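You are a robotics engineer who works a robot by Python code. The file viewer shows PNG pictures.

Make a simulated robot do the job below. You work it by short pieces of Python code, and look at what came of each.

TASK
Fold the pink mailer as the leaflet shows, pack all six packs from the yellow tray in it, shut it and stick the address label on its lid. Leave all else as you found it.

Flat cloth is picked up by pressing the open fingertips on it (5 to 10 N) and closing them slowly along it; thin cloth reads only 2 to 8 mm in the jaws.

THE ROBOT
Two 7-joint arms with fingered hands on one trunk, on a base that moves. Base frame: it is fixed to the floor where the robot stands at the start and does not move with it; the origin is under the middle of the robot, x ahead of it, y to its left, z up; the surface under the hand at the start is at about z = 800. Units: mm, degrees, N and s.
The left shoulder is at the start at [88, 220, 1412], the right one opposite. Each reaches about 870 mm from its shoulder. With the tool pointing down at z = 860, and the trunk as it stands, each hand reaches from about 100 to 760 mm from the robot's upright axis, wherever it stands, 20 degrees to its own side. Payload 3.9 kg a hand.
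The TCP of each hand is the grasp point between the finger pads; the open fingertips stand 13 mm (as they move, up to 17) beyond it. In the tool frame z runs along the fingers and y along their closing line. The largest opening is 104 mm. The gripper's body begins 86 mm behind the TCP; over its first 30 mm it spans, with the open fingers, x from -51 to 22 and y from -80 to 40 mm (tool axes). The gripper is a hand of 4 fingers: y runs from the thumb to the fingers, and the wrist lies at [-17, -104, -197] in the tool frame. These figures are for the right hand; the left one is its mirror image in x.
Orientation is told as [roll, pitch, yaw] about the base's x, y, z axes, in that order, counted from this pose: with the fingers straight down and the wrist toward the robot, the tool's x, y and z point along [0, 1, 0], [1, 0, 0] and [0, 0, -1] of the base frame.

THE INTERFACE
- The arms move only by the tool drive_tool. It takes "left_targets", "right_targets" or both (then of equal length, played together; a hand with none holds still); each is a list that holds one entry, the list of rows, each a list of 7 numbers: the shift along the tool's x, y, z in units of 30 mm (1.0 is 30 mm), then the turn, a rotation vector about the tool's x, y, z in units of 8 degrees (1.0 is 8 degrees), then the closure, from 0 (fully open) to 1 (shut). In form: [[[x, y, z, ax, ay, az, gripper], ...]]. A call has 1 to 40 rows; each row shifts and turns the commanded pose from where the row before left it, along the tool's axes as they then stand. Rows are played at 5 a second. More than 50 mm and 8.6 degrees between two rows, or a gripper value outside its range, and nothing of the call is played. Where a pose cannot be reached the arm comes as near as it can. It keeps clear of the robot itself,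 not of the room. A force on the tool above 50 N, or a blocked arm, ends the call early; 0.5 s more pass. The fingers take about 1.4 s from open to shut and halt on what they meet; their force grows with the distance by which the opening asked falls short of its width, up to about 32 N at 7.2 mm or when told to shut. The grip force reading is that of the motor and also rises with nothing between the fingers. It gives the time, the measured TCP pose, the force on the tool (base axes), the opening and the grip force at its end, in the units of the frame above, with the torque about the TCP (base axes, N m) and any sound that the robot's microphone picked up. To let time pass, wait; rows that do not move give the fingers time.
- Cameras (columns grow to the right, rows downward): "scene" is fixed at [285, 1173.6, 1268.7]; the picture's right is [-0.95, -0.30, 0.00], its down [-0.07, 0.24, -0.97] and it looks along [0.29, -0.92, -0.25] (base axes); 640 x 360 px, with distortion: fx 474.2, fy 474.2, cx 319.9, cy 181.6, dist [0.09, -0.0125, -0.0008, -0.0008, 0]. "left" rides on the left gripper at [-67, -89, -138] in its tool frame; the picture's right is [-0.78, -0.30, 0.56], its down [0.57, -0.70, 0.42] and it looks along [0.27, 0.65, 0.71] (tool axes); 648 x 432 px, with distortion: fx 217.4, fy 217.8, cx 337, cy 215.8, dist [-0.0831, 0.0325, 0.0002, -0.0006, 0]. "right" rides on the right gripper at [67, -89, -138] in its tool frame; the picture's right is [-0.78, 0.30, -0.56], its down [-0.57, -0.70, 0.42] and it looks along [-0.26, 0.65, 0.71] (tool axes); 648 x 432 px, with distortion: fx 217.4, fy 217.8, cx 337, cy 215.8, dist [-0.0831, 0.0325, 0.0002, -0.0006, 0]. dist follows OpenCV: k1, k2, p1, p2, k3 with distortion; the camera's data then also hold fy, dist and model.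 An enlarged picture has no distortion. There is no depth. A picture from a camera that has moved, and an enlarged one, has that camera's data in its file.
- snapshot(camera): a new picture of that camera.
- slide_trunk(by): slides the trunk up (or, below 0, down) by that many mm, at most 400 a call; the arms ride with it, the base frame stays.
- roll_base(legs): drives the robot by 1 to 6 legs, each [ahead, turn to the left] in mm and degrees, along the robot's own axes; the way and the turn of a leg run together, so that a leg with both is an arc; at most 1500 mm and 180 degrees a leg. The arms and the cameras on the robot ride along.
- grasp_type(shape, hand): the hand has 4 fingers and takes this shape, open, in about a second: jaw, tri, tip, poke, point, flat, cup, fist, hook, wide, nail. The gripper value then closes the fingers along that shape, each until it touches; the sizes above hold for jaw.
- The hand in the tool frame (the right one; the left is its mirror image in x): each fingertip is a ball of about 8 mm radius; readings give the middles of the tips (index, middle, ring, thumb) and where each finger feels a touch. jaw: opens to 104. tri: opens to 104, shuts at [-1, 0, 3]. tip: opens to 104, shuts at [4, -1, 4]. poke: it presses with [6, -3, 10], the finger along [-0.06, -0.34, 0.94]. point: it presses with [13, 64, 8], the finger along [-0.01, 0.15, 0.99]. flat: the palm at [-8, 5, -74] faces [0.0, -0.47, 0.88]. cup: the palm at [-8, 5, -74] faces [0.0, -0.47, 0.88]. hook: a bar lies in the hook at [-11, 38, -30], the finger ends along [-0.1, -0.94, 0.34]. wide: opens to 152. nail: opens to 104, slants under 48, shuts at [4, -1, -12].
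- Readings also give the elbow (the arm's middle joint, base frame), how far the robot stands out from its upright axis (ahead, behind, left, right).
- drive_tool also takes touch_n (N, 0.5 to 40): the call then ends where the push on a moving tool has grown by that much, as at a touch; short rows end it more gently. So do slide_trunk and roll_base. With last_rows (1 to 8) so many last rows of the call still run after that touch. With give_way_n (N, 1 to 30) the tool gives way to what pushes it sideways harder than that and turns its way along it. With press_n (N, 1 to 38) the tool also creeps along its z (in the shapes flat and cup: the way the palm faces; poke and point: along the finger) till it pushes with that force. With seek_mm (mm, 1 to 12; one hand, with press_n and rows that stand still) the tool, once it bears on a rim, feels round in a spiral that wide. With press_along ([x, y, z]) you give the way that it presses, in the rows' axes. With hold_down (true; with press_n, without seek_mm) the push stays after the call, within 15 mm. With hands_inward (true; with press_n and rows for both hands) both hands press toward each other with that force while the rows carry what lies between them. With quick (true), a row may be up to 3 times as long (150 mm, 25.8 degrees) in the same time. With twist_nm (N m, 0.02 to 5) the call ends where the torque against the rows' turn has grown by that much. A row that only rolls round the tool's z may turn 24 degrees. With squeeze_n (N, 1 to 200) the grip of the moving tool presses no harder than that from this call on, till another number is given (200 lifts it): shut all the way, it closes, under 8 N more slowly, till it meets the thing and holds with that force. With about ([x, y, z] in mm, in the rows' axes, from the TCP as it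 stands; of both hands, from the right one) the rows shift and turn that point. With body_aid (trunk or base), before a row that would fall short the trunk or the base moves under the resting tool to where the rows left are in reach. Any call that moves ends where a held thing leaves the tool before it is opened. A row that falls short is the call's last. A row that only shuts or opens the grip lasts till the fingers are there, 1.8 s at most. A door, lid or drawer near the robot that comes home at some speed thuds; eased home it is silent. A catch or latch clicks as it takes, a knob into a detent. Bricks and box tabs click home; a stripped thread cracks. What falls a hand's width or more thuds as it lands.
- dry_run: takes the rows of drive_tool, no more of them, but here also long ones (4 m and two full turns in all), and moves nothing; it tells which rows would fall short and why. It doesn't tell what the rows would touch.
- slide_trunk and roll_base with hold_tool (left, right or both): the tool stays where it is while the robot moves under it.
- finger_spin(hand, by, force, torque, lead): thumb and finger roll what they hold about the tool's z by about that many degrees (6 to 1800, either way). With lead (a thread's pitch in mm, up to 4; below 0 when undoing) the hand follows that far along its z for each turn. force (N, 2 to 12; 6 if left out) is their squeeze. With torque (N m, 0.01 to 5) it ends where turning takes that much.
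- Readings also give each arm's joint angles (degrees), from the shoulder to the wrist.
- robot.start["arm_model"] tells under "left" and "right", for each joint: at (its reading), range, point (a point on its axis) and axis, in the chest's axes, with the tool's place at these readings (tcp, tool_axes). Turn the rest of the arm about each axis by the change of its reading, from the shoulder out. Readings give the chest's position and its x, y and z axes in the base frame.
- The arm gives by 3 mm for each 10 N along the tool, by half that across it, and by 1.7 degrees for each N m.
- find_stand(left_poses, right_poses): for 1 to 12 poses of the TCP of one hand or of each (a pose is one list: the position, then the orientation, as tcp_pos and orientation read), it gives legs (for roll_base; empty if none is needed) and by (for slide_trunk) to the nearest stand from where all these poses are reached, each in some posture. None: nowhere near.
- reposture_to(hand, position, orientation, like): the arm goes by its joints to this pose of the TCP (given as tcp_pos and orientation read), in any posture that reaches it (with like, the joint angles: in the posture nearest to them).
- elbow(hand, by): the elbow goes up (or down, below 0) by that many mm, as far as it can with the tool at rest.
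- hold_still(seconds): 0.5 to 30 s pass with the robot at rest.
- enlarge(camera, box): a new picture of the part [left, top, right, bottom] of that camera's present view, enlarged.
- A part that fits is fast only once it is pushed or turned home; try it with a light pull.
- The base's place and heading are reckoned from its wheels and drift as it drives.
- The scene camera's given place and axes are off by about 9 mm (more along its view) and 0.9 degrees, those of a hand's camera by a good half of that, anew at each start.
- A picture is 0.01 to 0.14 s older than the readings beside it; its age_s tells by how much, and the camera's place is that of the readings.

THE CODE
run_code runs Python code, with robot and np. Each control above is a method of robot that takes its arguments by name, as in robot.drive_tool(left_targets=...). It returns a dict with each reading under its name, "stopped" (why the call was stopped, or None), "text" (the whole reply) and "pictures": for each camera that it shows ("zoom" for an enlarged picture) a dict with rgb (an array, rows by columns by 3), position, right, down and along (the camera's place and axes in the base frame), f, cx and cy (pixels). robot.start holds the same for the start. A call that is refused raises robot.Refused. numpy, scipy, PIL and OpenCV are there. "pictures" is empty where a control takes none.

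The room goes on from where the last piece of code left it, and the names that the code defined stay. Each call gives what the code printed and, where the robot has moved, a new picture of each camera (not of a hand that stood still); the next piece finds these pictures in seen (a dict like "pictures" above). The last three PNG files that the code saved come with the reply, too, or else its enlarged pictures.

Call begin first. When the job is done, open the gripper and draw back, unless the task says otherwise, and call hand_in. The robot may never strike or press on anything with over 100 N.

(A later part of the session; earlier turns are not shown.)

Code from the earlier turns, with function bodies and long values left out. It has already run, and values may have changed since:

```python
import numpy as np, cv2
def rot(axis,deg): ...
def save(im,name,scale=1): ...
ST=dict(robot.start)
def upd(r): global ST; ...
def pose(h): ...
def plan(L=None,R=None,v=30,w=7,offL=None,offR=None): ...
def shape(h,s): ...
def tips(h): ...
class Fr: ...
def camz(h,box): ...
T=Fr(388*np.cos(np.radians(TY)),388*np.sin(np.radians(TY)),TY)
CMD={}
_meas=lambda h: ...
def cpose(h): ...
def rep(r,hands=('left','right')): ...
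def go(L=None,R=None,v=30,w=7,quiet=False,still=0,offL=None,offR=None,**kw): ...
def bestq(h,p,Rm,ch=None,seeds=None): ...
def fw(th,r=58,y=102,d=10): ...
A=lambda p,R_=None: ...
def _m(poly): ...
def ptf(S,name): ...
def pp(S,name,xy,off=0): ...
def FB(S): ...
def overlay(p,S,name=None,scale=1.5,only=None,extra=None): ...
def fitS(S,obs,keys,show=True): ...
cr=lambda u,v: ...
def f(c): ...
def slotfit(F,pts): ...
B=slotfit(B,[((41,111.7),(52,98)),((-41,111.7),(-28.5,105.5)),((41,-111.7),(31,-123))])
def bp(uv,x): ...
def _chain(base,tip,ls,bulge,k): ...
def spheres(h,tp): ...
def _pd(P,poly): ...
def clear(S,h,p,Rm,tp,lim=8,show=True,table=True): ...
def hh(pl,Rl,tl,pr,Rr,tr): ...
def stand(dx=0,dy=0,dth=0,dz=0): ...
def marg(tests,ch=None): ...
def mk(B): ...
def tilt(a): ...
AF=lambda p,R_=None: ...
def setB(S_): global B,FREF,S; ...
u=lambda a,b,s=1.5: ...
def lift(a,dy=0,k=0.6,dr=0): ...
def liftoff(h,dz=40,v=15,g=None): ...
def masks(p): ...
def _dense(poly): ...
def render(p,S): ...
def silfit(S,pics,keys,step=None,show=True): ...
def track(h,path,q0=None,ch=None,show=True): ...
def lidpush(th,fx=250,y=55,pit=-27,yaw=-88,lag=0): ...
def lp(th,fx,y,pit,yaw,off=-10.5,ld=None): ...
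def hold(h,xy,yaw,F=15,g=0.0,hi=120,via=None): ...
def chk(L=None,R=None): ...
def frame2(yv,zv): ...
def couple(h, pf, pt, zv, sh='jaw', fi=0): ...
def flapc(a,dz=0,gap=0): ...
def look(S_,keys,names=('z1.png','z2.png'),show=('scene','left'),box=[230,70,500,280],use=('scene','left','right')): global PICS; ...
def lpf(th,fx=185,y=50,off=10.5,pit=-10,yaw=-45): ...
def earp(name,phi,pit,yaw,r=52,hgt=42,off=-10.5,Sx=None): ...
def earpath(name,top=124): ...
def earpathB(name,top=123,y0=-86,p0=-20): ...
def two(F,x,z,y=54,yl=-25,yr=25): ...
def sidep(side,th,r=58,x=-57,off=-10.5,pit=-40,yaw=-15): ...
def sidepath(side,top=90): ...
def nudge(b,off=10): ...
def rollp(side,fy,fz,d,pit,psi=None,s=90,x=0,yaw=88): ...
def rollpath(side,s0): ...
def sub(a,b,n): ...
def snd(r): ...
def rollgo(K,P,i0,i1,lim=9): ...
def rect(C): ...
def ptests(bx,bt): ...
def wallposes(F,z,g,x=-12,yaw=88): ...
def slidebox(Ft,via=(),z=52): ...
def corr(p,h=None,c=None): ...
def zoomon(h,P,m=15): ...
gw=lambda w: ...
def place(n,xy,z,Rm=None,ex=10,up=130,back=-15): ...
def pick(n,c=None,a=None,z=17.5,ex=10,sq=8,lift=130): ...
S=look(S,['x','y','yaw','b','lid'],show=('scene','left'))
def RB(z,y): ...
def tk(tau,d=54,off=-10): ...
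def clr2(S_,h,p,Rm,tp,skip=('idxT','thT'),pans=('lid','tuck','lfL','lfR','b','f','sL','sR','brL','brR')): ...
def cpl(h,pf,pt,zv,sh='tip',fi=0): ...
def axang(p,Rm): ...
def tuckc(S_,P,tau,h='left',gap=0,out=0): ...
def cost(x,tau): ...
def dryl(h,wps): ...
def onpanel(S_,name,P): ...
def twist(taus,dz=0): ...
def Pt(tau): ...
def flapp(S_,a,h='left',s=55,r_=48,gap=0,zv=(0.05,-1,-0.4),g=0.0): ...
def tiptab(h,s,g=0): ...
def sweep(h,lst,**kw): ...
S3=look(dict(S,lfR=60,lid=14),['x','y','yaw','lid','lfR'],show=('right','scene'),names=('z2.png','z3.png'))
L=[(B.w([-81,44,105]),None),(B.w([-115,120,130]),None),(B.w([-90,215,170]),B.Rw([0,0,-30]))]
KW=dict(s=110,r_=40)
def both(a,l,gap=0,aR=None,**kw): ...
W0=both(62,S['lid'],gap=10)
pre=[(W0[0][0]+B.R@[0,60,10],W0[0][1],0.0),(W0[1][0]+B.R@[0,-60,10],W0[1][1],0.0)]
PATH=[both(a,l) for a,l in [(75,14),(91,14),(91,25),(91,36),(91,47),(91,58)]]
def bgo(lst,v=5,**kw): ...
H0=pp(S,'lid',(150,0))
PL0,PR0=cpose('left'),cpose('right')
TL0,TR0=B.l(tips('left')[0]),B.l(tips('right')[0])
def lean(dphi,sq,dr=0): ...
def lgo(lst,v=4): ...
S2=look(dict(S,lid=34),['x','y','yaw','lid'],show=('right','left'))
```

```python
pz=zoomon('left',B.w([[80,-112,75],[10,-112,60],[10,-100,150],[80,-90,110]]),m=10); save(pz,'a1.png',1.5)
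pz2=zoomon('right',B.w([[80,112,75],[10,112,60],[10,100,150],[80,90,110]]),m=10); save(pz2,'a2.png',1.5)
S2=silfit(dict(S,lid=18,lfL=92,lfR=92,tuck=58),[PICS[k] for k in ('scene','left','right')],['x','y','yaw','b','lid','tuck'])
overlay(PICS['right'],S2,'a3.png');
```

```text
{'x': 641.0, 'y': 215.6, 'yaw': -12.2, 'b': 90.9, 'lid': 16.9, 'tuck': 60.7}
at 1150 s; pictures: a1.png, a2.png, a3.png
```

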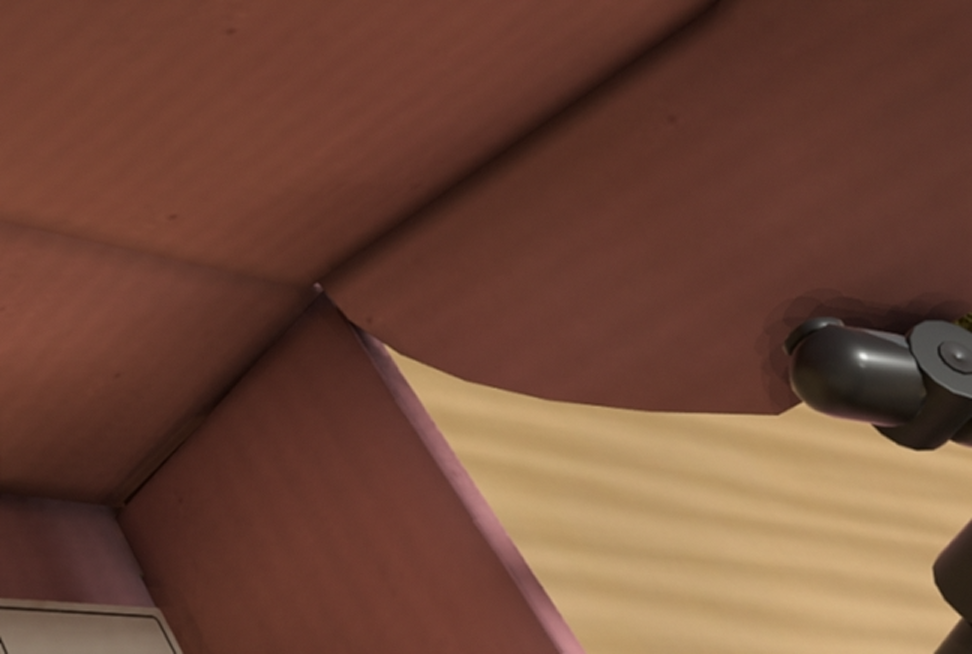

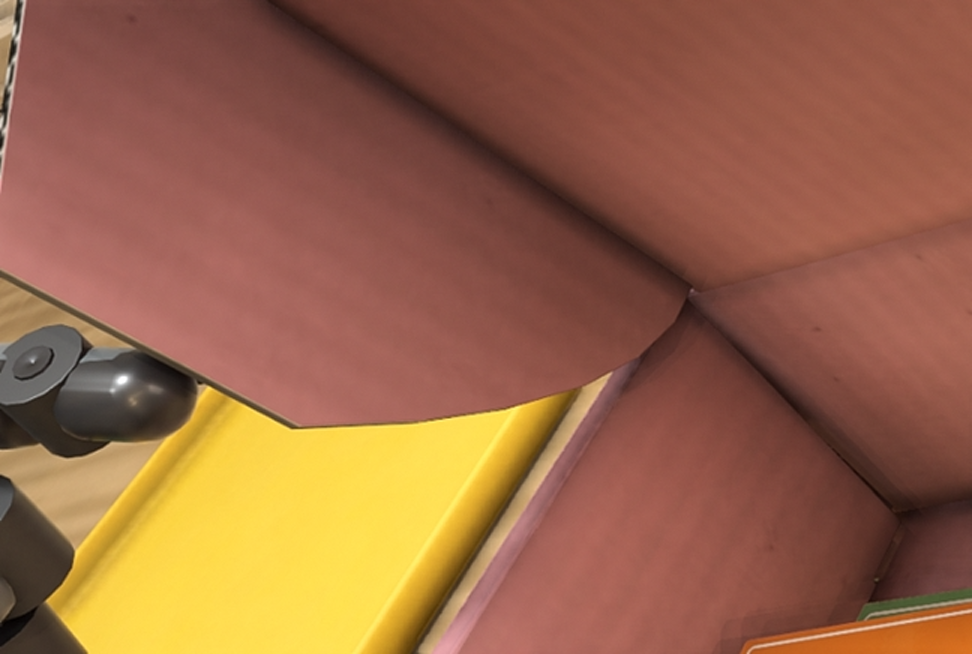

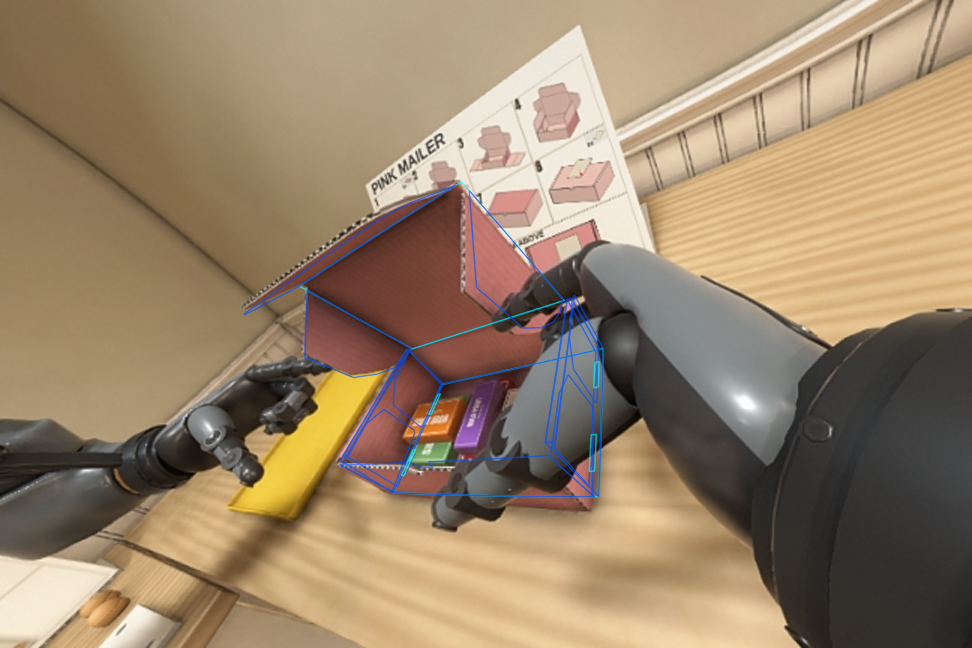

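```python
ZL=camz('left',[250,110,520,360]); ZR=camz('right',[150,105,420,355])
print(ZL['rgb'].shape,ZR['rgb'].shape)
save(ZL,'a1.png',2); save(ZR,'a2.png',2)
print(np.round(B.l(tips('left')[0]),1),np.round(B.l(tips('right')[0]),1)); r=upd(robot.hold_still(seconds=1.5)); rep(r)
```

```text
(436, 648, 3) (436, 648, 3)
[-19.4 111.8 147.1] [ -24.9 -113.8  143.8]
t=1155.8
 L p [-69.7, 118.7, 137.7] o [-68.3, -0.8, 1.5] F [-0.2, -0.3, 0.4] w 102.5 ff 0.0 idx [-13, 112, 148] th [-131, 116, 137] q [-14, 52, -25, 112, 123, -22, -15]
 R p [-73.6, -119.7, 134.8] o [68.6, -0.7, -3.1] F [0.1, 0.4, 0.0] w 92.4 ff 0.0 idx [-15, -116, 146] th [-133, -116, 133] q [-30, 16, -7, 117, 83, -41, -2]
at 1156 s; pictures: scene, left, a1.png, a2.png
```

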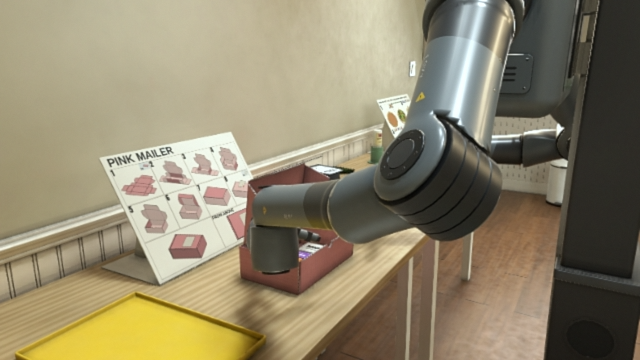

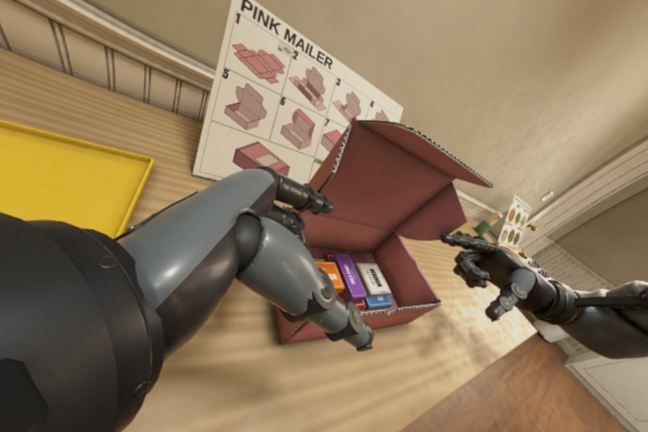

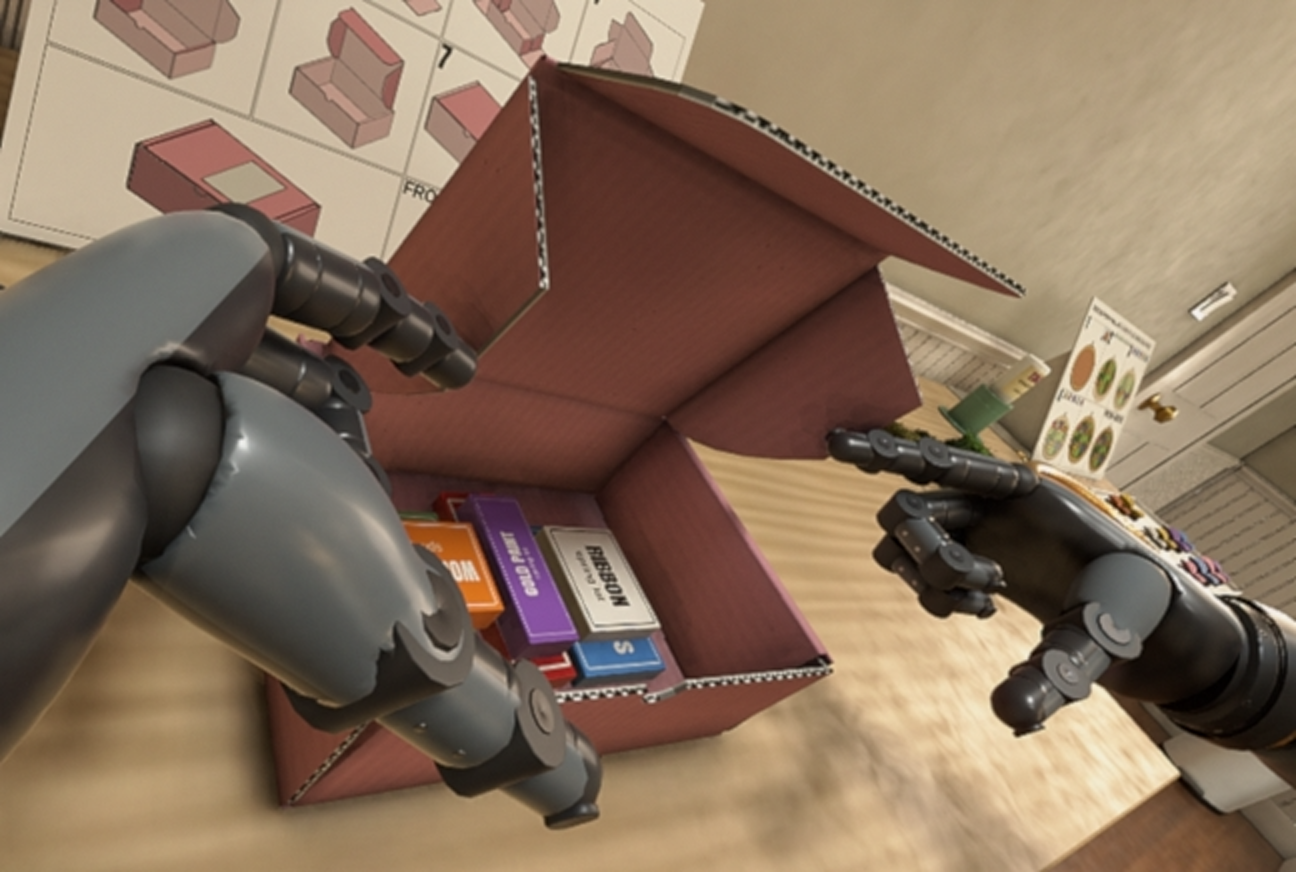

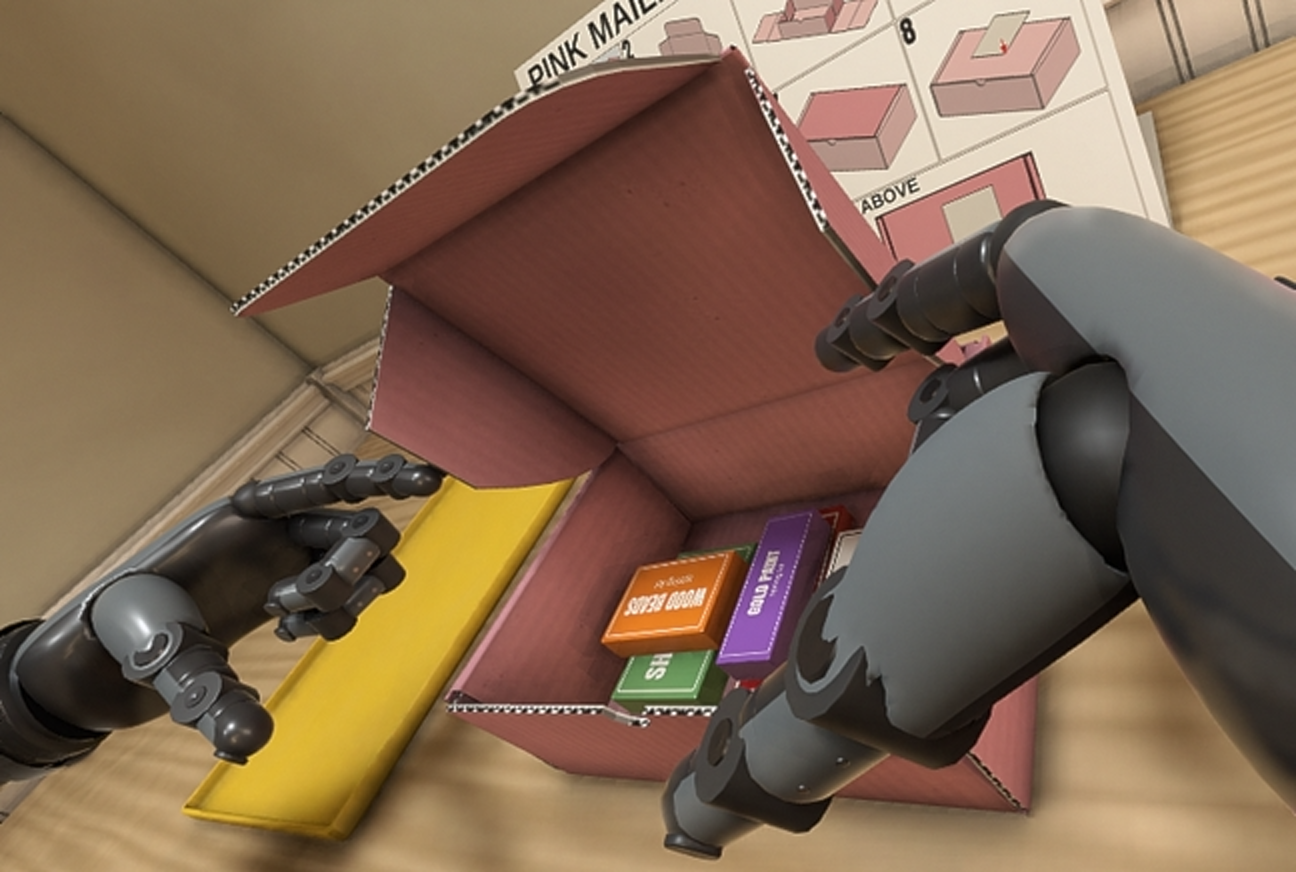

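```python
CMD.clear()
pl_,pr_=pose('left')[0],pose('right')[0]
r=go(L=[(pl_+B.R@[-10,8,0],None),(pl_+B.R@[-12,85,25],None)],R=[(pr_+B.R@[-10,-8,0],None),(pr_+B.R@[-12,-85,25],None)],v=12,still=2,quiet=True)
S2=look(dict(S2,lid=11,lfL=64,lfR=66,tuck=60,b=89),['x','y','yaw','lid','tuck','lfL','lfR'],show=('right','left')); setB(S2)
def cupc(S_,P,h='left',a=92,gap=0,out=0):
    sg=1 if h=='left' else -1; n='lfL' if h=='left' else 'lfR'; F=FB(S_); S2=dict(S_,**{n:a})
    o=F.R@[0,sg*out,0]
    pf=F.w(pp(S2,'lid',(150+P['sf'],sg*P['yf']),-10-gap))+o; pt=F.w(pp(S2,n,(150+P['st'],sg*(106.5+P['r'])),-10))+o
    Rt,_=ptf(S2,'lid'); zv=F.R@Rt@np.array([-P['zs'],-sg,P['zn']])
    return (*cpl(h,pf,pt,zv),S2)
for P in [dict(sf=130,yf=86,st=110,r=40,zs=z,zn=n) for z,n in ((0.4,0.3),(0.8,0.2),(1.4,0),(2.5,0))]:
    o=[]
    for l in (12,35,58):
        p,Rm,g,S_=cupc(dict(S,lid=l),P); c=clr2(S_,'left',p,Rm,tiptab('left','tip',g)); p2,Rm2,_,_=cupc(dict(S,lid=l),P,'right')
        o.append((round(float(c[0]),1),c[1],c[2],marg([('left',p,Rm),('right',p2,Rm2)]),np.round(B.l(p+Rm@[17,-104,-197])).tolist()))
    print(P,g); [print('    ',x) for x in o]
```

```text
{'x': 638.3, 'y': 213.8, 'yaw': -12.8, 'lid': 12.6, 'tuck': 59.1, 'lfL': 65.5, 'lfR': 71.9}
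{'sf': 130, 'yf': 86, 'st': 110, 'r': 40, 'zs': 0.4, 'zn': 0.3} 0.53
     (7.3, 'lid', 'idx2', [64, 63], [16.0, 324.0, 224.0])
     (7.3, 'lid', 'idx2', [61, 60], [-37.0, 324.0, 188.0])
     (7.3, 'lid', 'idx2', [54, 54], [-72.0, 324.0, 134.0])
{'sf': 130, 'yf': 86, 'st': 110, 'r': 40, 'zs': 0.8, 'zn': 0.2} 0.53
     (6.6, 'lid', 'idx2', [44, 44], [-24.0, 305.0, 267.0])
     (6.6, 'lid', 'idx2', [48, 48], [-90.0, 305.0, 212.0])
     (6.6, 'lid', 'idx2', [56, 55], [-130.0, 305.0, 135.0])
{'sf': 130, 'yf': 86, 'st': 110, 'r': 40, 'zs': 1.4, 'zn': 0} 0.53
     (5.5, 'lid', 'idx2', [31, 31], [-66.0, 271.0, 298.0])
     (5.5, 'lid', 'idx2', [43, 42], [-141.0, 271.0, 224.0])
     (5.5, 'lid', 'idx2', [51, 49], [-182.0, 271.0, 127.0])
{'sf': 130, 'yf': 86, 'st': 110, 'r': 40, 'zs': 2.5, 'zn': 0} 0.53
     (4.4, 'lid', 'idx2', [29, 28], [-91.0, 243.0, 310.0])
     (4.4, 'lid', 'idx2', [41, 40], [-169.0, 243.0, 225.0])
     (4.4, 'lid', 'idx2', [47, 46], [-208.0, 243.0, 117.0])
at 1161 s; pictures: scene, right, left, z1.png, z2.png
```

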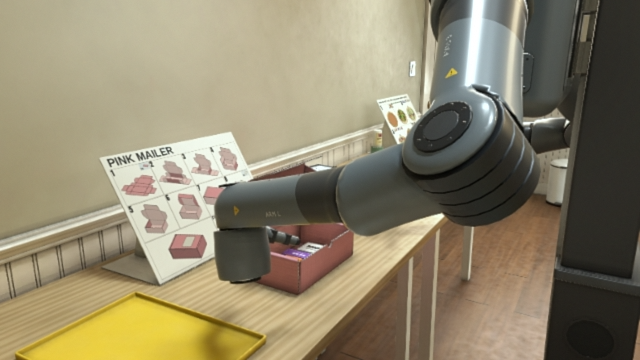

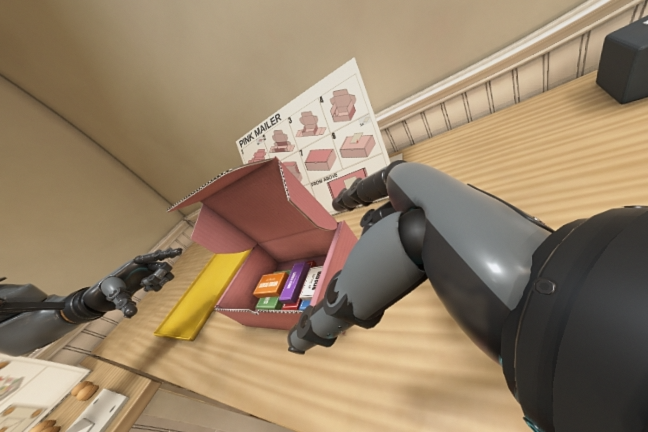

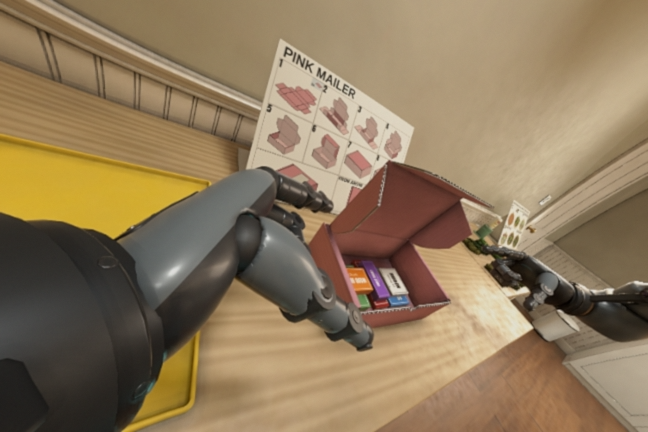

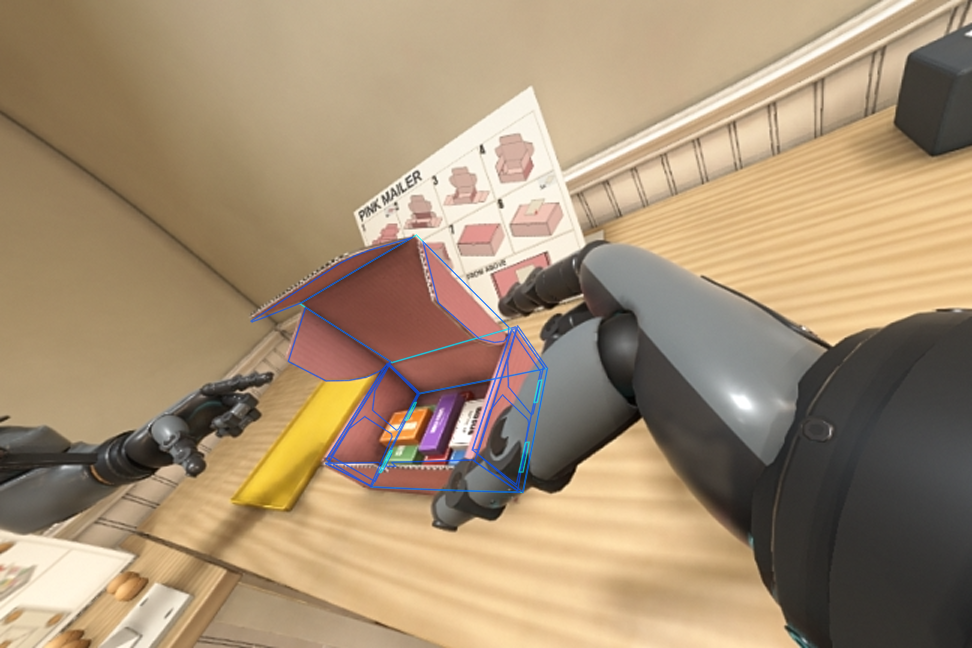

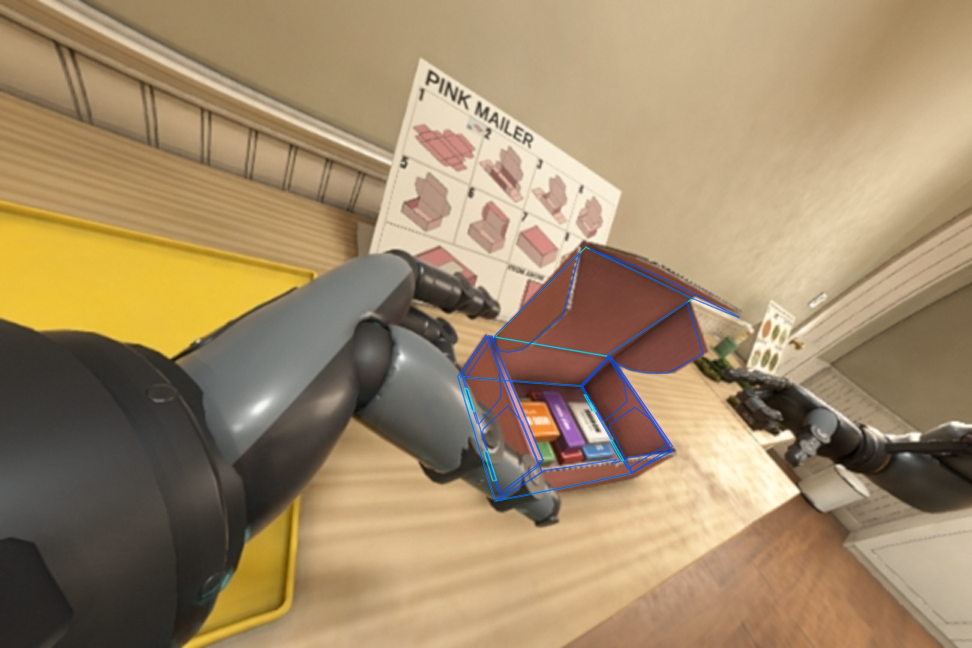

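```python
def cup2(l,a=90,out=0,ds=0):
    P=dict(sf=132+ds,yf=86,st=112+ds,r=40,zs=0.8,zn=0.2)
    return [cupc(dict(S,lid=l),P,h,a=a,out=out)[:3] for h in ('left','right')]
gC=cup2(10)[0][2]; print(gC)
A0=cup2(S['lid']-4,out=75); A1=cup2(S['lid']-4,out=26); A2=cup2(S['lid']-2.5,out=0)
LE=[cup2(l,ds=-12*(l-14)/44) for l in (14,25,36,47,58)]
chk(L=[w[0] for w in [A0,A1,A2]+LE],R=[w[1] for w in [A0,A1,A2]+LE])
for s in plan(L=[A0[0],A1[0]],v=15)['left'][::2]: print(clear(S,'left',s[0],s[1],tiptab('left','tip',s[2]),lim=12,show=False),end=' ')
CMD.clear()
r=go(L=[A0[0]],R=[A0[1]],v=20,w=7,still=2,quiet=True); CMD.clear()
r=go(L=[A1[0]],R=[A1[1]],v=10,still=2)
for h in ('left','right'): print(h,np.round(ST[h+'_fingertips'],1)[[0,3]].tolist(),np.round(tiptab(h,'tip',gC)[[0,3]],1).tolist(),onpanel(S,'lid',tips(h)[[0,3]]).tolist())
S2=look(S,['x','y','yaw','lid'],show=('right','left'))
```

```text
0.525
{} {} {} {} {} {} {'lid': (10, 'idxT'), 'lfL': (9, 'thT')} t=1167.3
 L p [48.7, 132.8, 193.5] o [-45.8, -19.3, -26.5] F [0.5, 0.6, 0.6] w 48.9 ff 0.1 idx [70, 111, 208] th [20, 144, 181] q [10, 50, -25, 101, 112, -40, -25]
 R p [48.1, -133.5, 192.9] o [45.9, -19.6, 26.4] F [0.5, -0.6, 0.1] w 47.9 ff 0.1 idx [69, -112, 208] th [19, -145, 180] q [1, 28, -4, 102, 90, -60, -21]
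left [[-9.7, 31.9, 4.4], [-0.4, -32.9, 2.9]] [[-9.9, 31.4, 3.4], [0.2, -34.6, 3.2]] [[281.0, 111.1, -19.6], [264.8, 144.3, 34.5]]
right [[10.4, 31.2, 3.9], [0.5, -33.4, 2.8]] [[9.9, 31.4, 3.4], [-0.2, -34.6, 3.2]] [[281.4, -112.1, -18.1], [264.2, -145.1, 35.7]]
{'x': 636.7, 'y': 213.9, 'yaw': -13.8, 'lid': 10.2}
at 1167 s; pictures: scene, right, left, z1.png, z2.png
```

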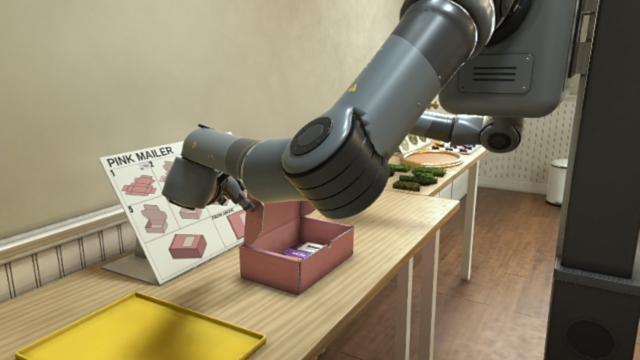

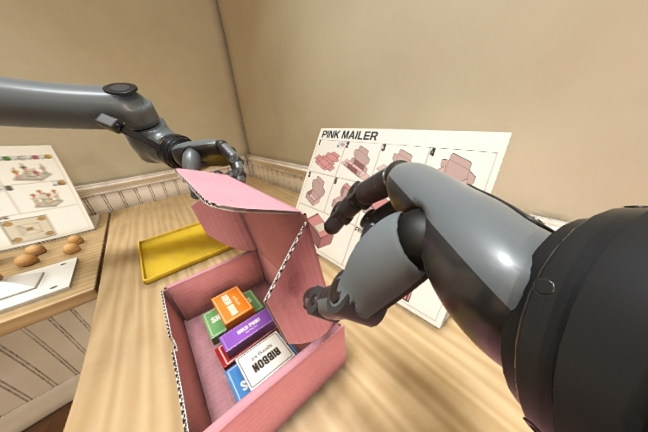

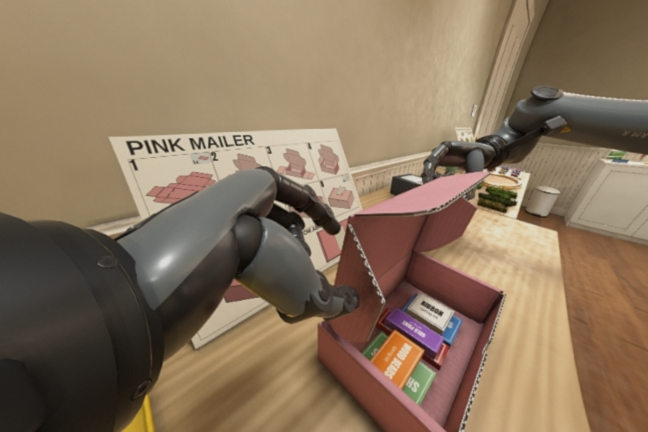

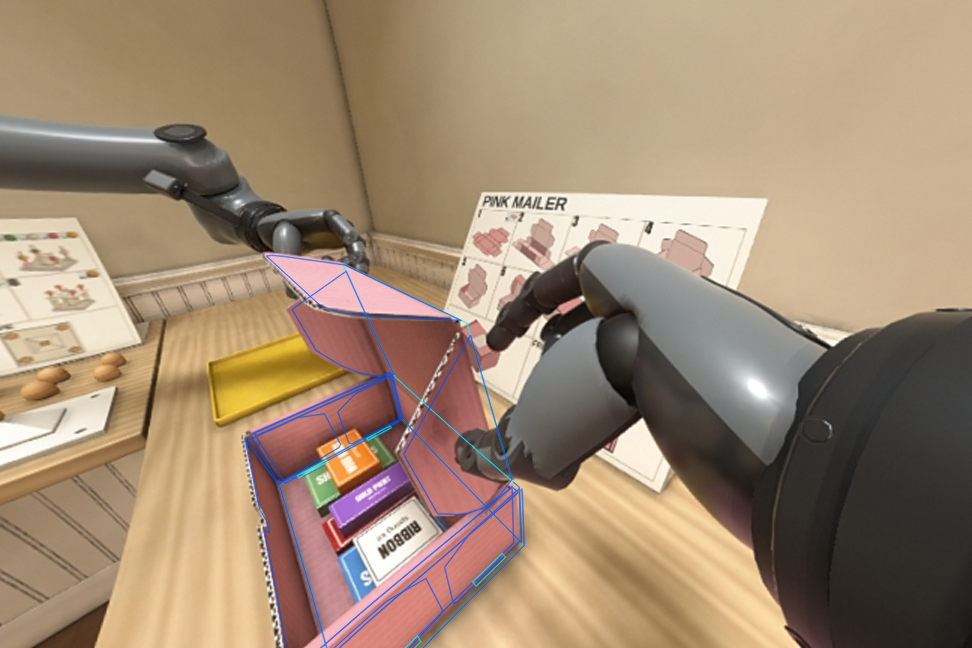

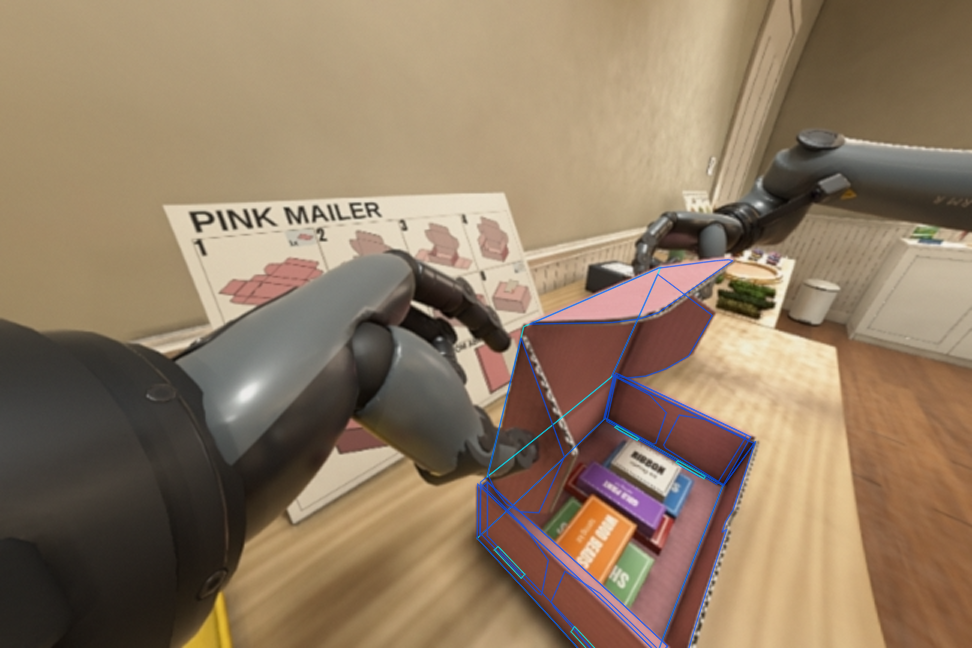

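```python
setB(dict(S2,x=637.2,y=213.9,yaw=-13.5,lid=11)); CMD.clear()
def cgo(lst,v=4,a=92):
    for l,out in lst:
        w=cup2(l,a=a,out=out,ds=-12*max(0,l-14)/44); w=[(x[0],x[1],gC) for x in w]
        r=go(L=[w[0]],R=[w[1]],v=v,w=3,still=1,quiet=True)
        print(l,out,'L',np.round(np.array(r['left_ft_force'])@B.R,1),np.round(B.l(tips('left')[[0,3]])).tolist(),'R',np.round(np.array(r['right_ft_force'])@B.R,1),np.round(B.l(tips('right')[[0,3]])).tolist(),r['stopped'])
        if r['stopped']: break
cgo([(8,12),(9,0),(16,0),(24,0),(31,0),(38,0)])
S2=look(dict(S,lid=37,lfL=92,lfR=92),['x','y','yaw','lid'],show=('right','left'))
```

```text
8 12 L [-0.6  0.2 -1. ] [[72.0, 96.0, 208.0], [20.0, 129.0, 181.0]] R [ 0.3 -0.3  0.4] [[70.0, -97.0, 207.0], [19.0, -129.0, 181.0]] None
9 0 L [1.1 0.6 0.4] [[70.0, 86.0, 208.0], [19.0, 119.0, 180.0]] R [ 0.5 -1.5 -0.6] [[69.0, -85.0, 208.0], [19.0, -117.0, 179.0]] None
16 0 L [0.7 1.  0.8] [[55.0, 86.0, 204.0], [8.0, 117.0, 171.0]] R [ 0.4 -0.3 -0.6] [[53.0, -86.0, 206.0], [8.0, -118.0, 171.0]] None
24 0 L [0.1 0.5 0.3] [[37.0, 84.0, 198.0], [-6.0, 117.0, 158.0]] R [ 1.2 -1.5  0.3] [[36.0, -86.0, 199.0], [-4.0, -119.0, 159.0]] None
31 0 L [1.3 1.1 2.4] [[25.0, 85.0, 193.0], [-11.0, 116.0, 148.0]] R [-0.2 -0.3  0. ] [[23.0, -87.0, 192.0], [-14.0, -119.0, 147.0]] None
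38 0 L [0.2 1.4 1.8] [[9.0, 88.0, 179.0], [-17.0, 116.0, 137.0]] R [-0.2 -0.   0.3] [[9.0, -86.0, 181.0], [-22.0, -119.0, 132.0]] None
{'x': 624.2, 'y': 213.8, 'yaw': -12.6, 'lid': 32.0}
at 1176 s; pictures: scene, right, left, z1.png, z2.png
```

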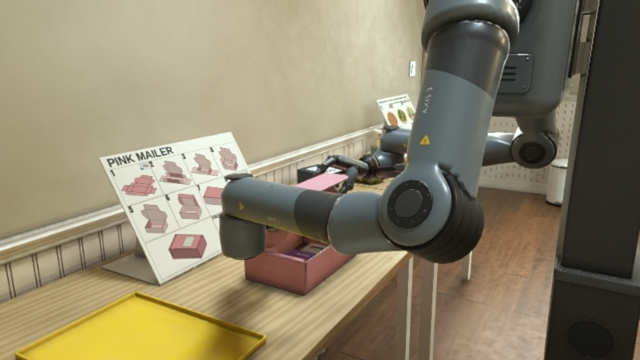

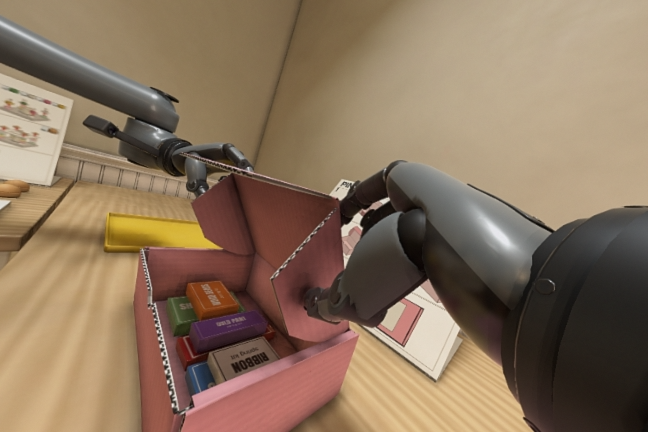

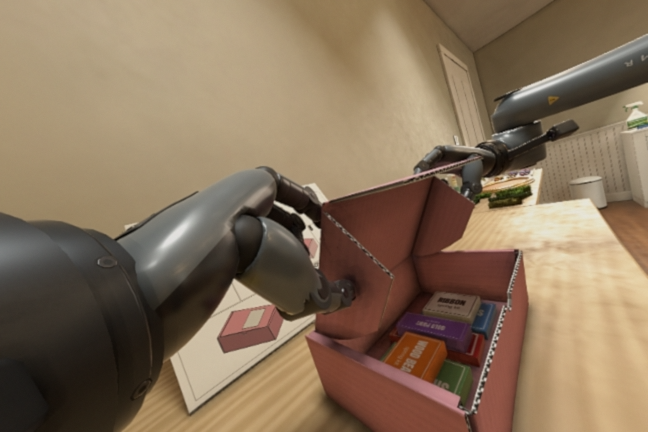

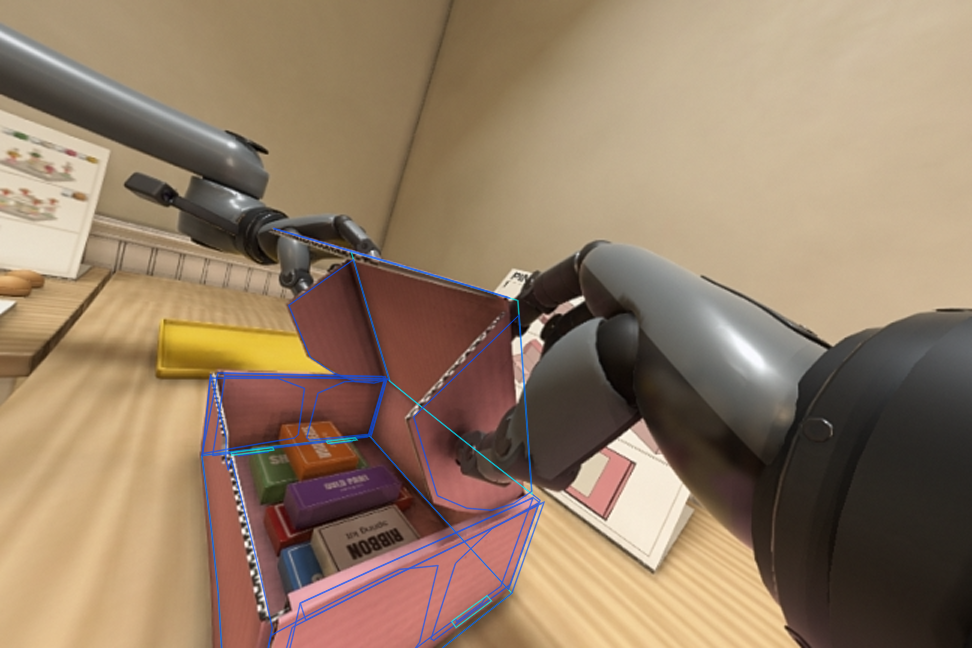

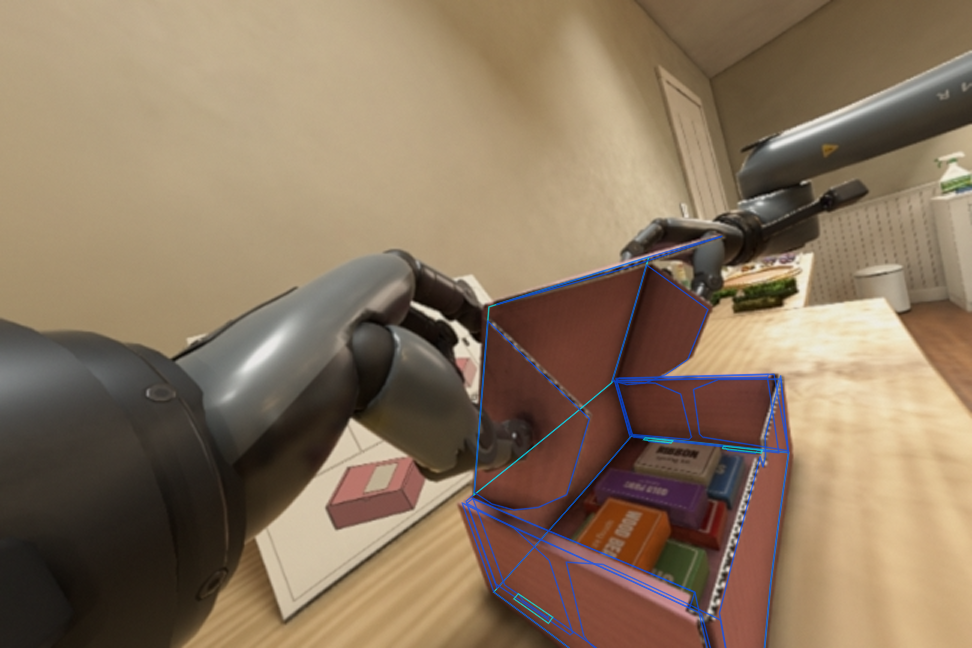

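```python
setB(S2); print(np.round(T.l(B.o)),onpanel(S,'lid',tips('left')[[0,3]]).tolist(),onpanel(S,'lid',tips('right')[[0,3]]).tolist())
def cgo(lst,v=4):
    for l,a,ds in lst:
        w=cup2(l,a=a,ds=ds); w=[(x[0],x[1],gC) for x in w]
        r=go(L=[w[0]],R=[w[1]],v=v,w=3,still=1,quiet=True)
        print(l,'L',np.round(np.array(r['left_ft_force'])@B.R,1),np.round(B.l(tips('left')[[0,3]])).tolist(),'R',np.round(np.array(r['right_ft_force'])@B.R,1),np.round(B.l(tips('right')[[0,3]])).tolist(),r['stopped'])
        if r['stopped']: break
cgo([(39,92,-10),(47,91,-10),(55,90,-9)])
S2=look(dict(S,lid=54),['x','y','yaw','lid','tuck'],show=('right','left'))
```

```text
[176. 342.   0.] [[266.2, 90.7, -6.8], [243.2, 119.4, 36.6]] [[270.1, -83.7, -5.7], [243.8, -115.7, 46.5]]
39 L [ 1.7 -0.1  0.9] [[10.0, 87.0, 173.0], [-15.0, 116.0, 130.0]] R [ 0.4 -0.3  0.4] [[11.0, -85.0, 179.0], [-19.0, -117.0, 129.0]] None
47 L [0.4 0.9 1.2] [[-2.0, 87.0, 166.0], [-22.0, 116.0, 119.0]] R [ 0.4 -0.2  0.7] [[-3.0, -85.0, 168.0], [-26.0, -118.0, 115.0]] None
55 L [1.5 1.6 1.4] [[-15.0, 87.0, 154.0], [-27.0, 116.0, 105.0]] R [1.  0.  1.2] [[-15.0, -86.0, 156.0], [-30.0, -119.0, 102.0]] None
{'x': 610.9, 'y': 194.5, 'yaw': -10.9, 'lid': 50.1, 'tuck': 88.0}
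at 1180 s; pictures: scene, right, left, z1.png, z2.png
```

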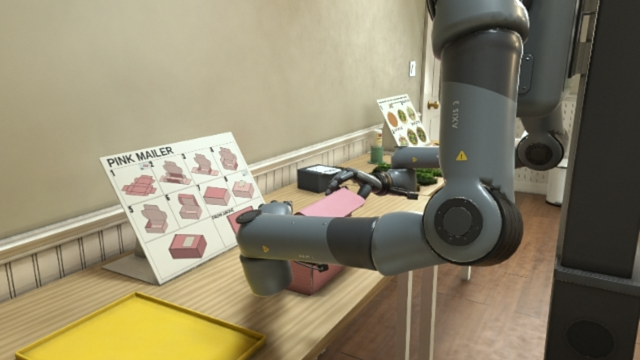

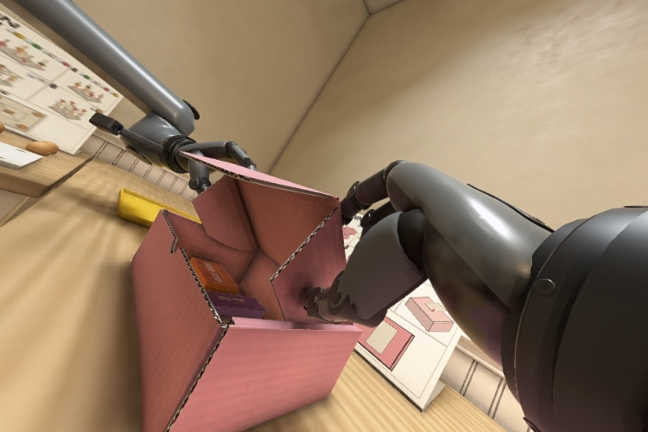

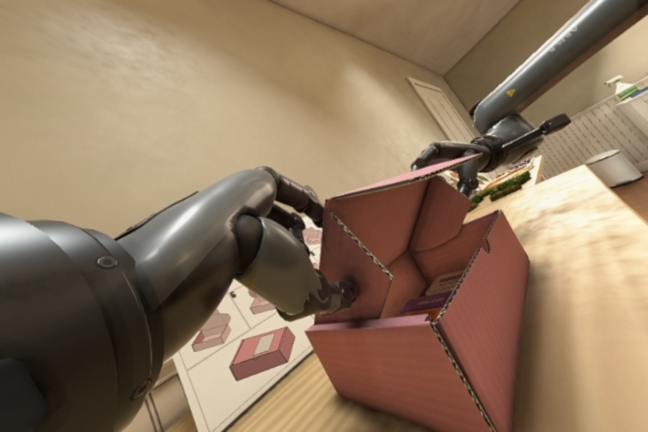

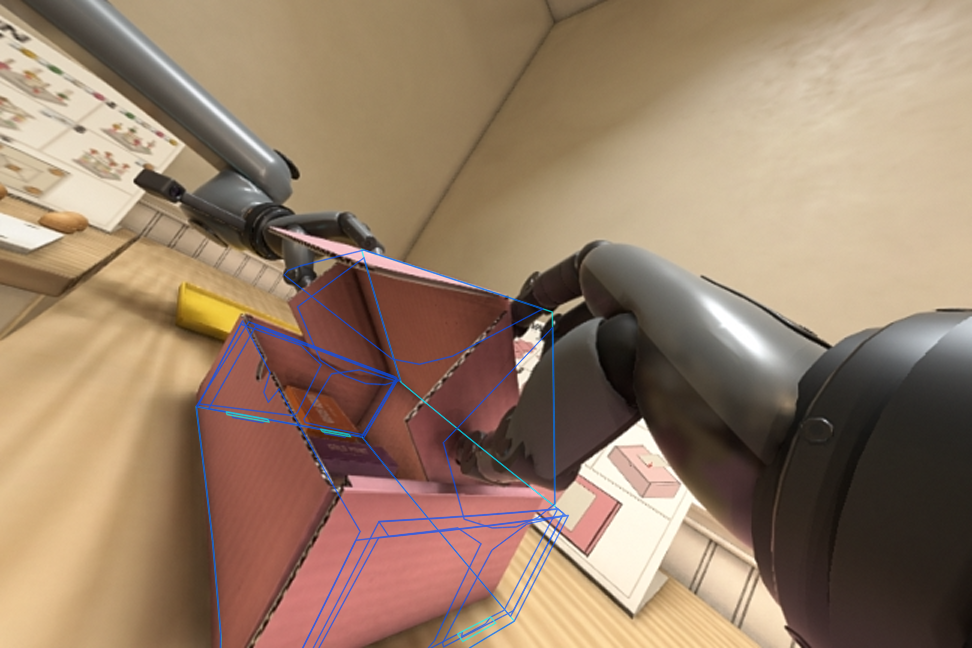

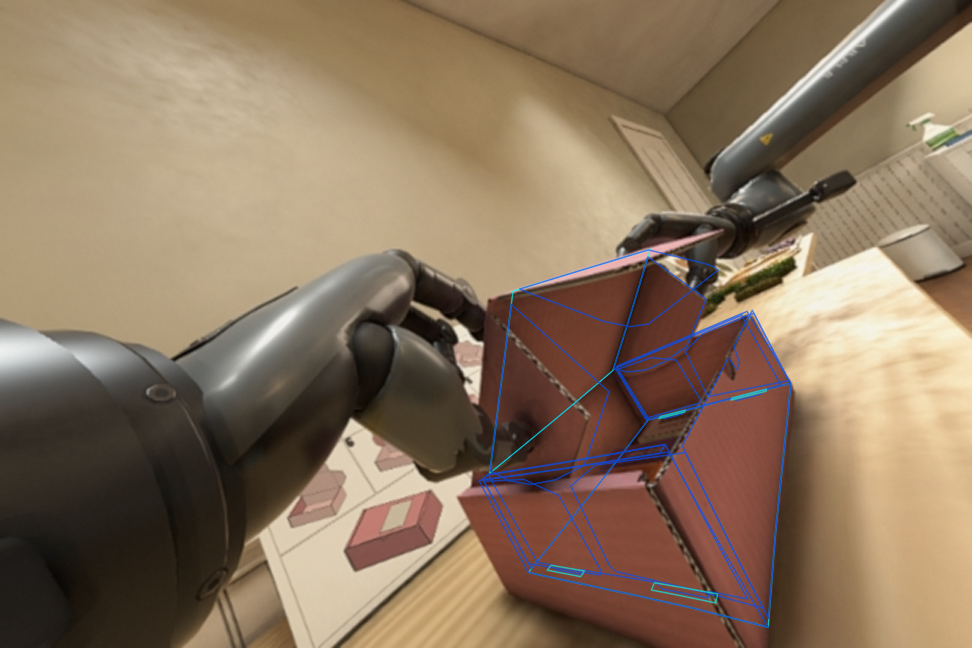

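```python
Lp,Rp_=PICS['left'],PICS['right']
obs=[(Lp,'f',(-151,114),u(648,484)),(Lp,'f',(-151,-114),u(748,314)),(Lp,'base',(-76,-117.5),u(792,384)),(Lp,'sL',(77,192.5),u(459,495),-1.5),(Lp,'base',(76,117.5),u(509,592)),(Lp,'lid',(300,106.5),u(490,299)),(Lp,'lfL',(270,172),u(588,413)),(Lp,'lid',(300,-106.5),u(648,258)),
     (Rp_,'f',(-151,-114),u(338,491)),(Rp_,'f',(-151,114),u(243,316)),(Rp_,'base',(-76,117.5),u(197,389)),(Rp_,'sR',(77,-192.5),u(544,496),-1.5),(Rp_,'base',(76,-117.5),u(495,592)),(Rp_,'lid',(300,-106.5),u(511,297)),(Rp_,'lfR',(270,-172),u(407,419))]
S2=fitS(dict(S,lid=52),obs,['x','y','yaw','b','lid','f','lfL','lfR'])
overlay(Lp,S2,'a1.png'); overlay(Rp_,S2,'a2.png');
print(onpanel(S2,'lid',tips('left')[[0,3]]).tolist(),onpanel(S2,'lid',tips('right')[[0,3]]).tolist())
```

```text
{'x': 614.5, 'y': 214.4, 'yaw': -11.8, 'b': 90.2, 'lid': 49.7, 'f': 87.7, 'lfL': 91.9, 'lfR': 91.3} res mm [3.5 2.1 9.  2.7 0.9 1.  1.2 8.8 1.7 1.5 6.2 2.8 5.3 0.9 0.4]
[[261.6, 88.1, -8.5], [238.7, 118.1, 36.8]] [[264.9, -84.3, -8.5], [241.4, -117.0, 42.9]]
at 1180 s; pictures: a1.png, a2.png
```

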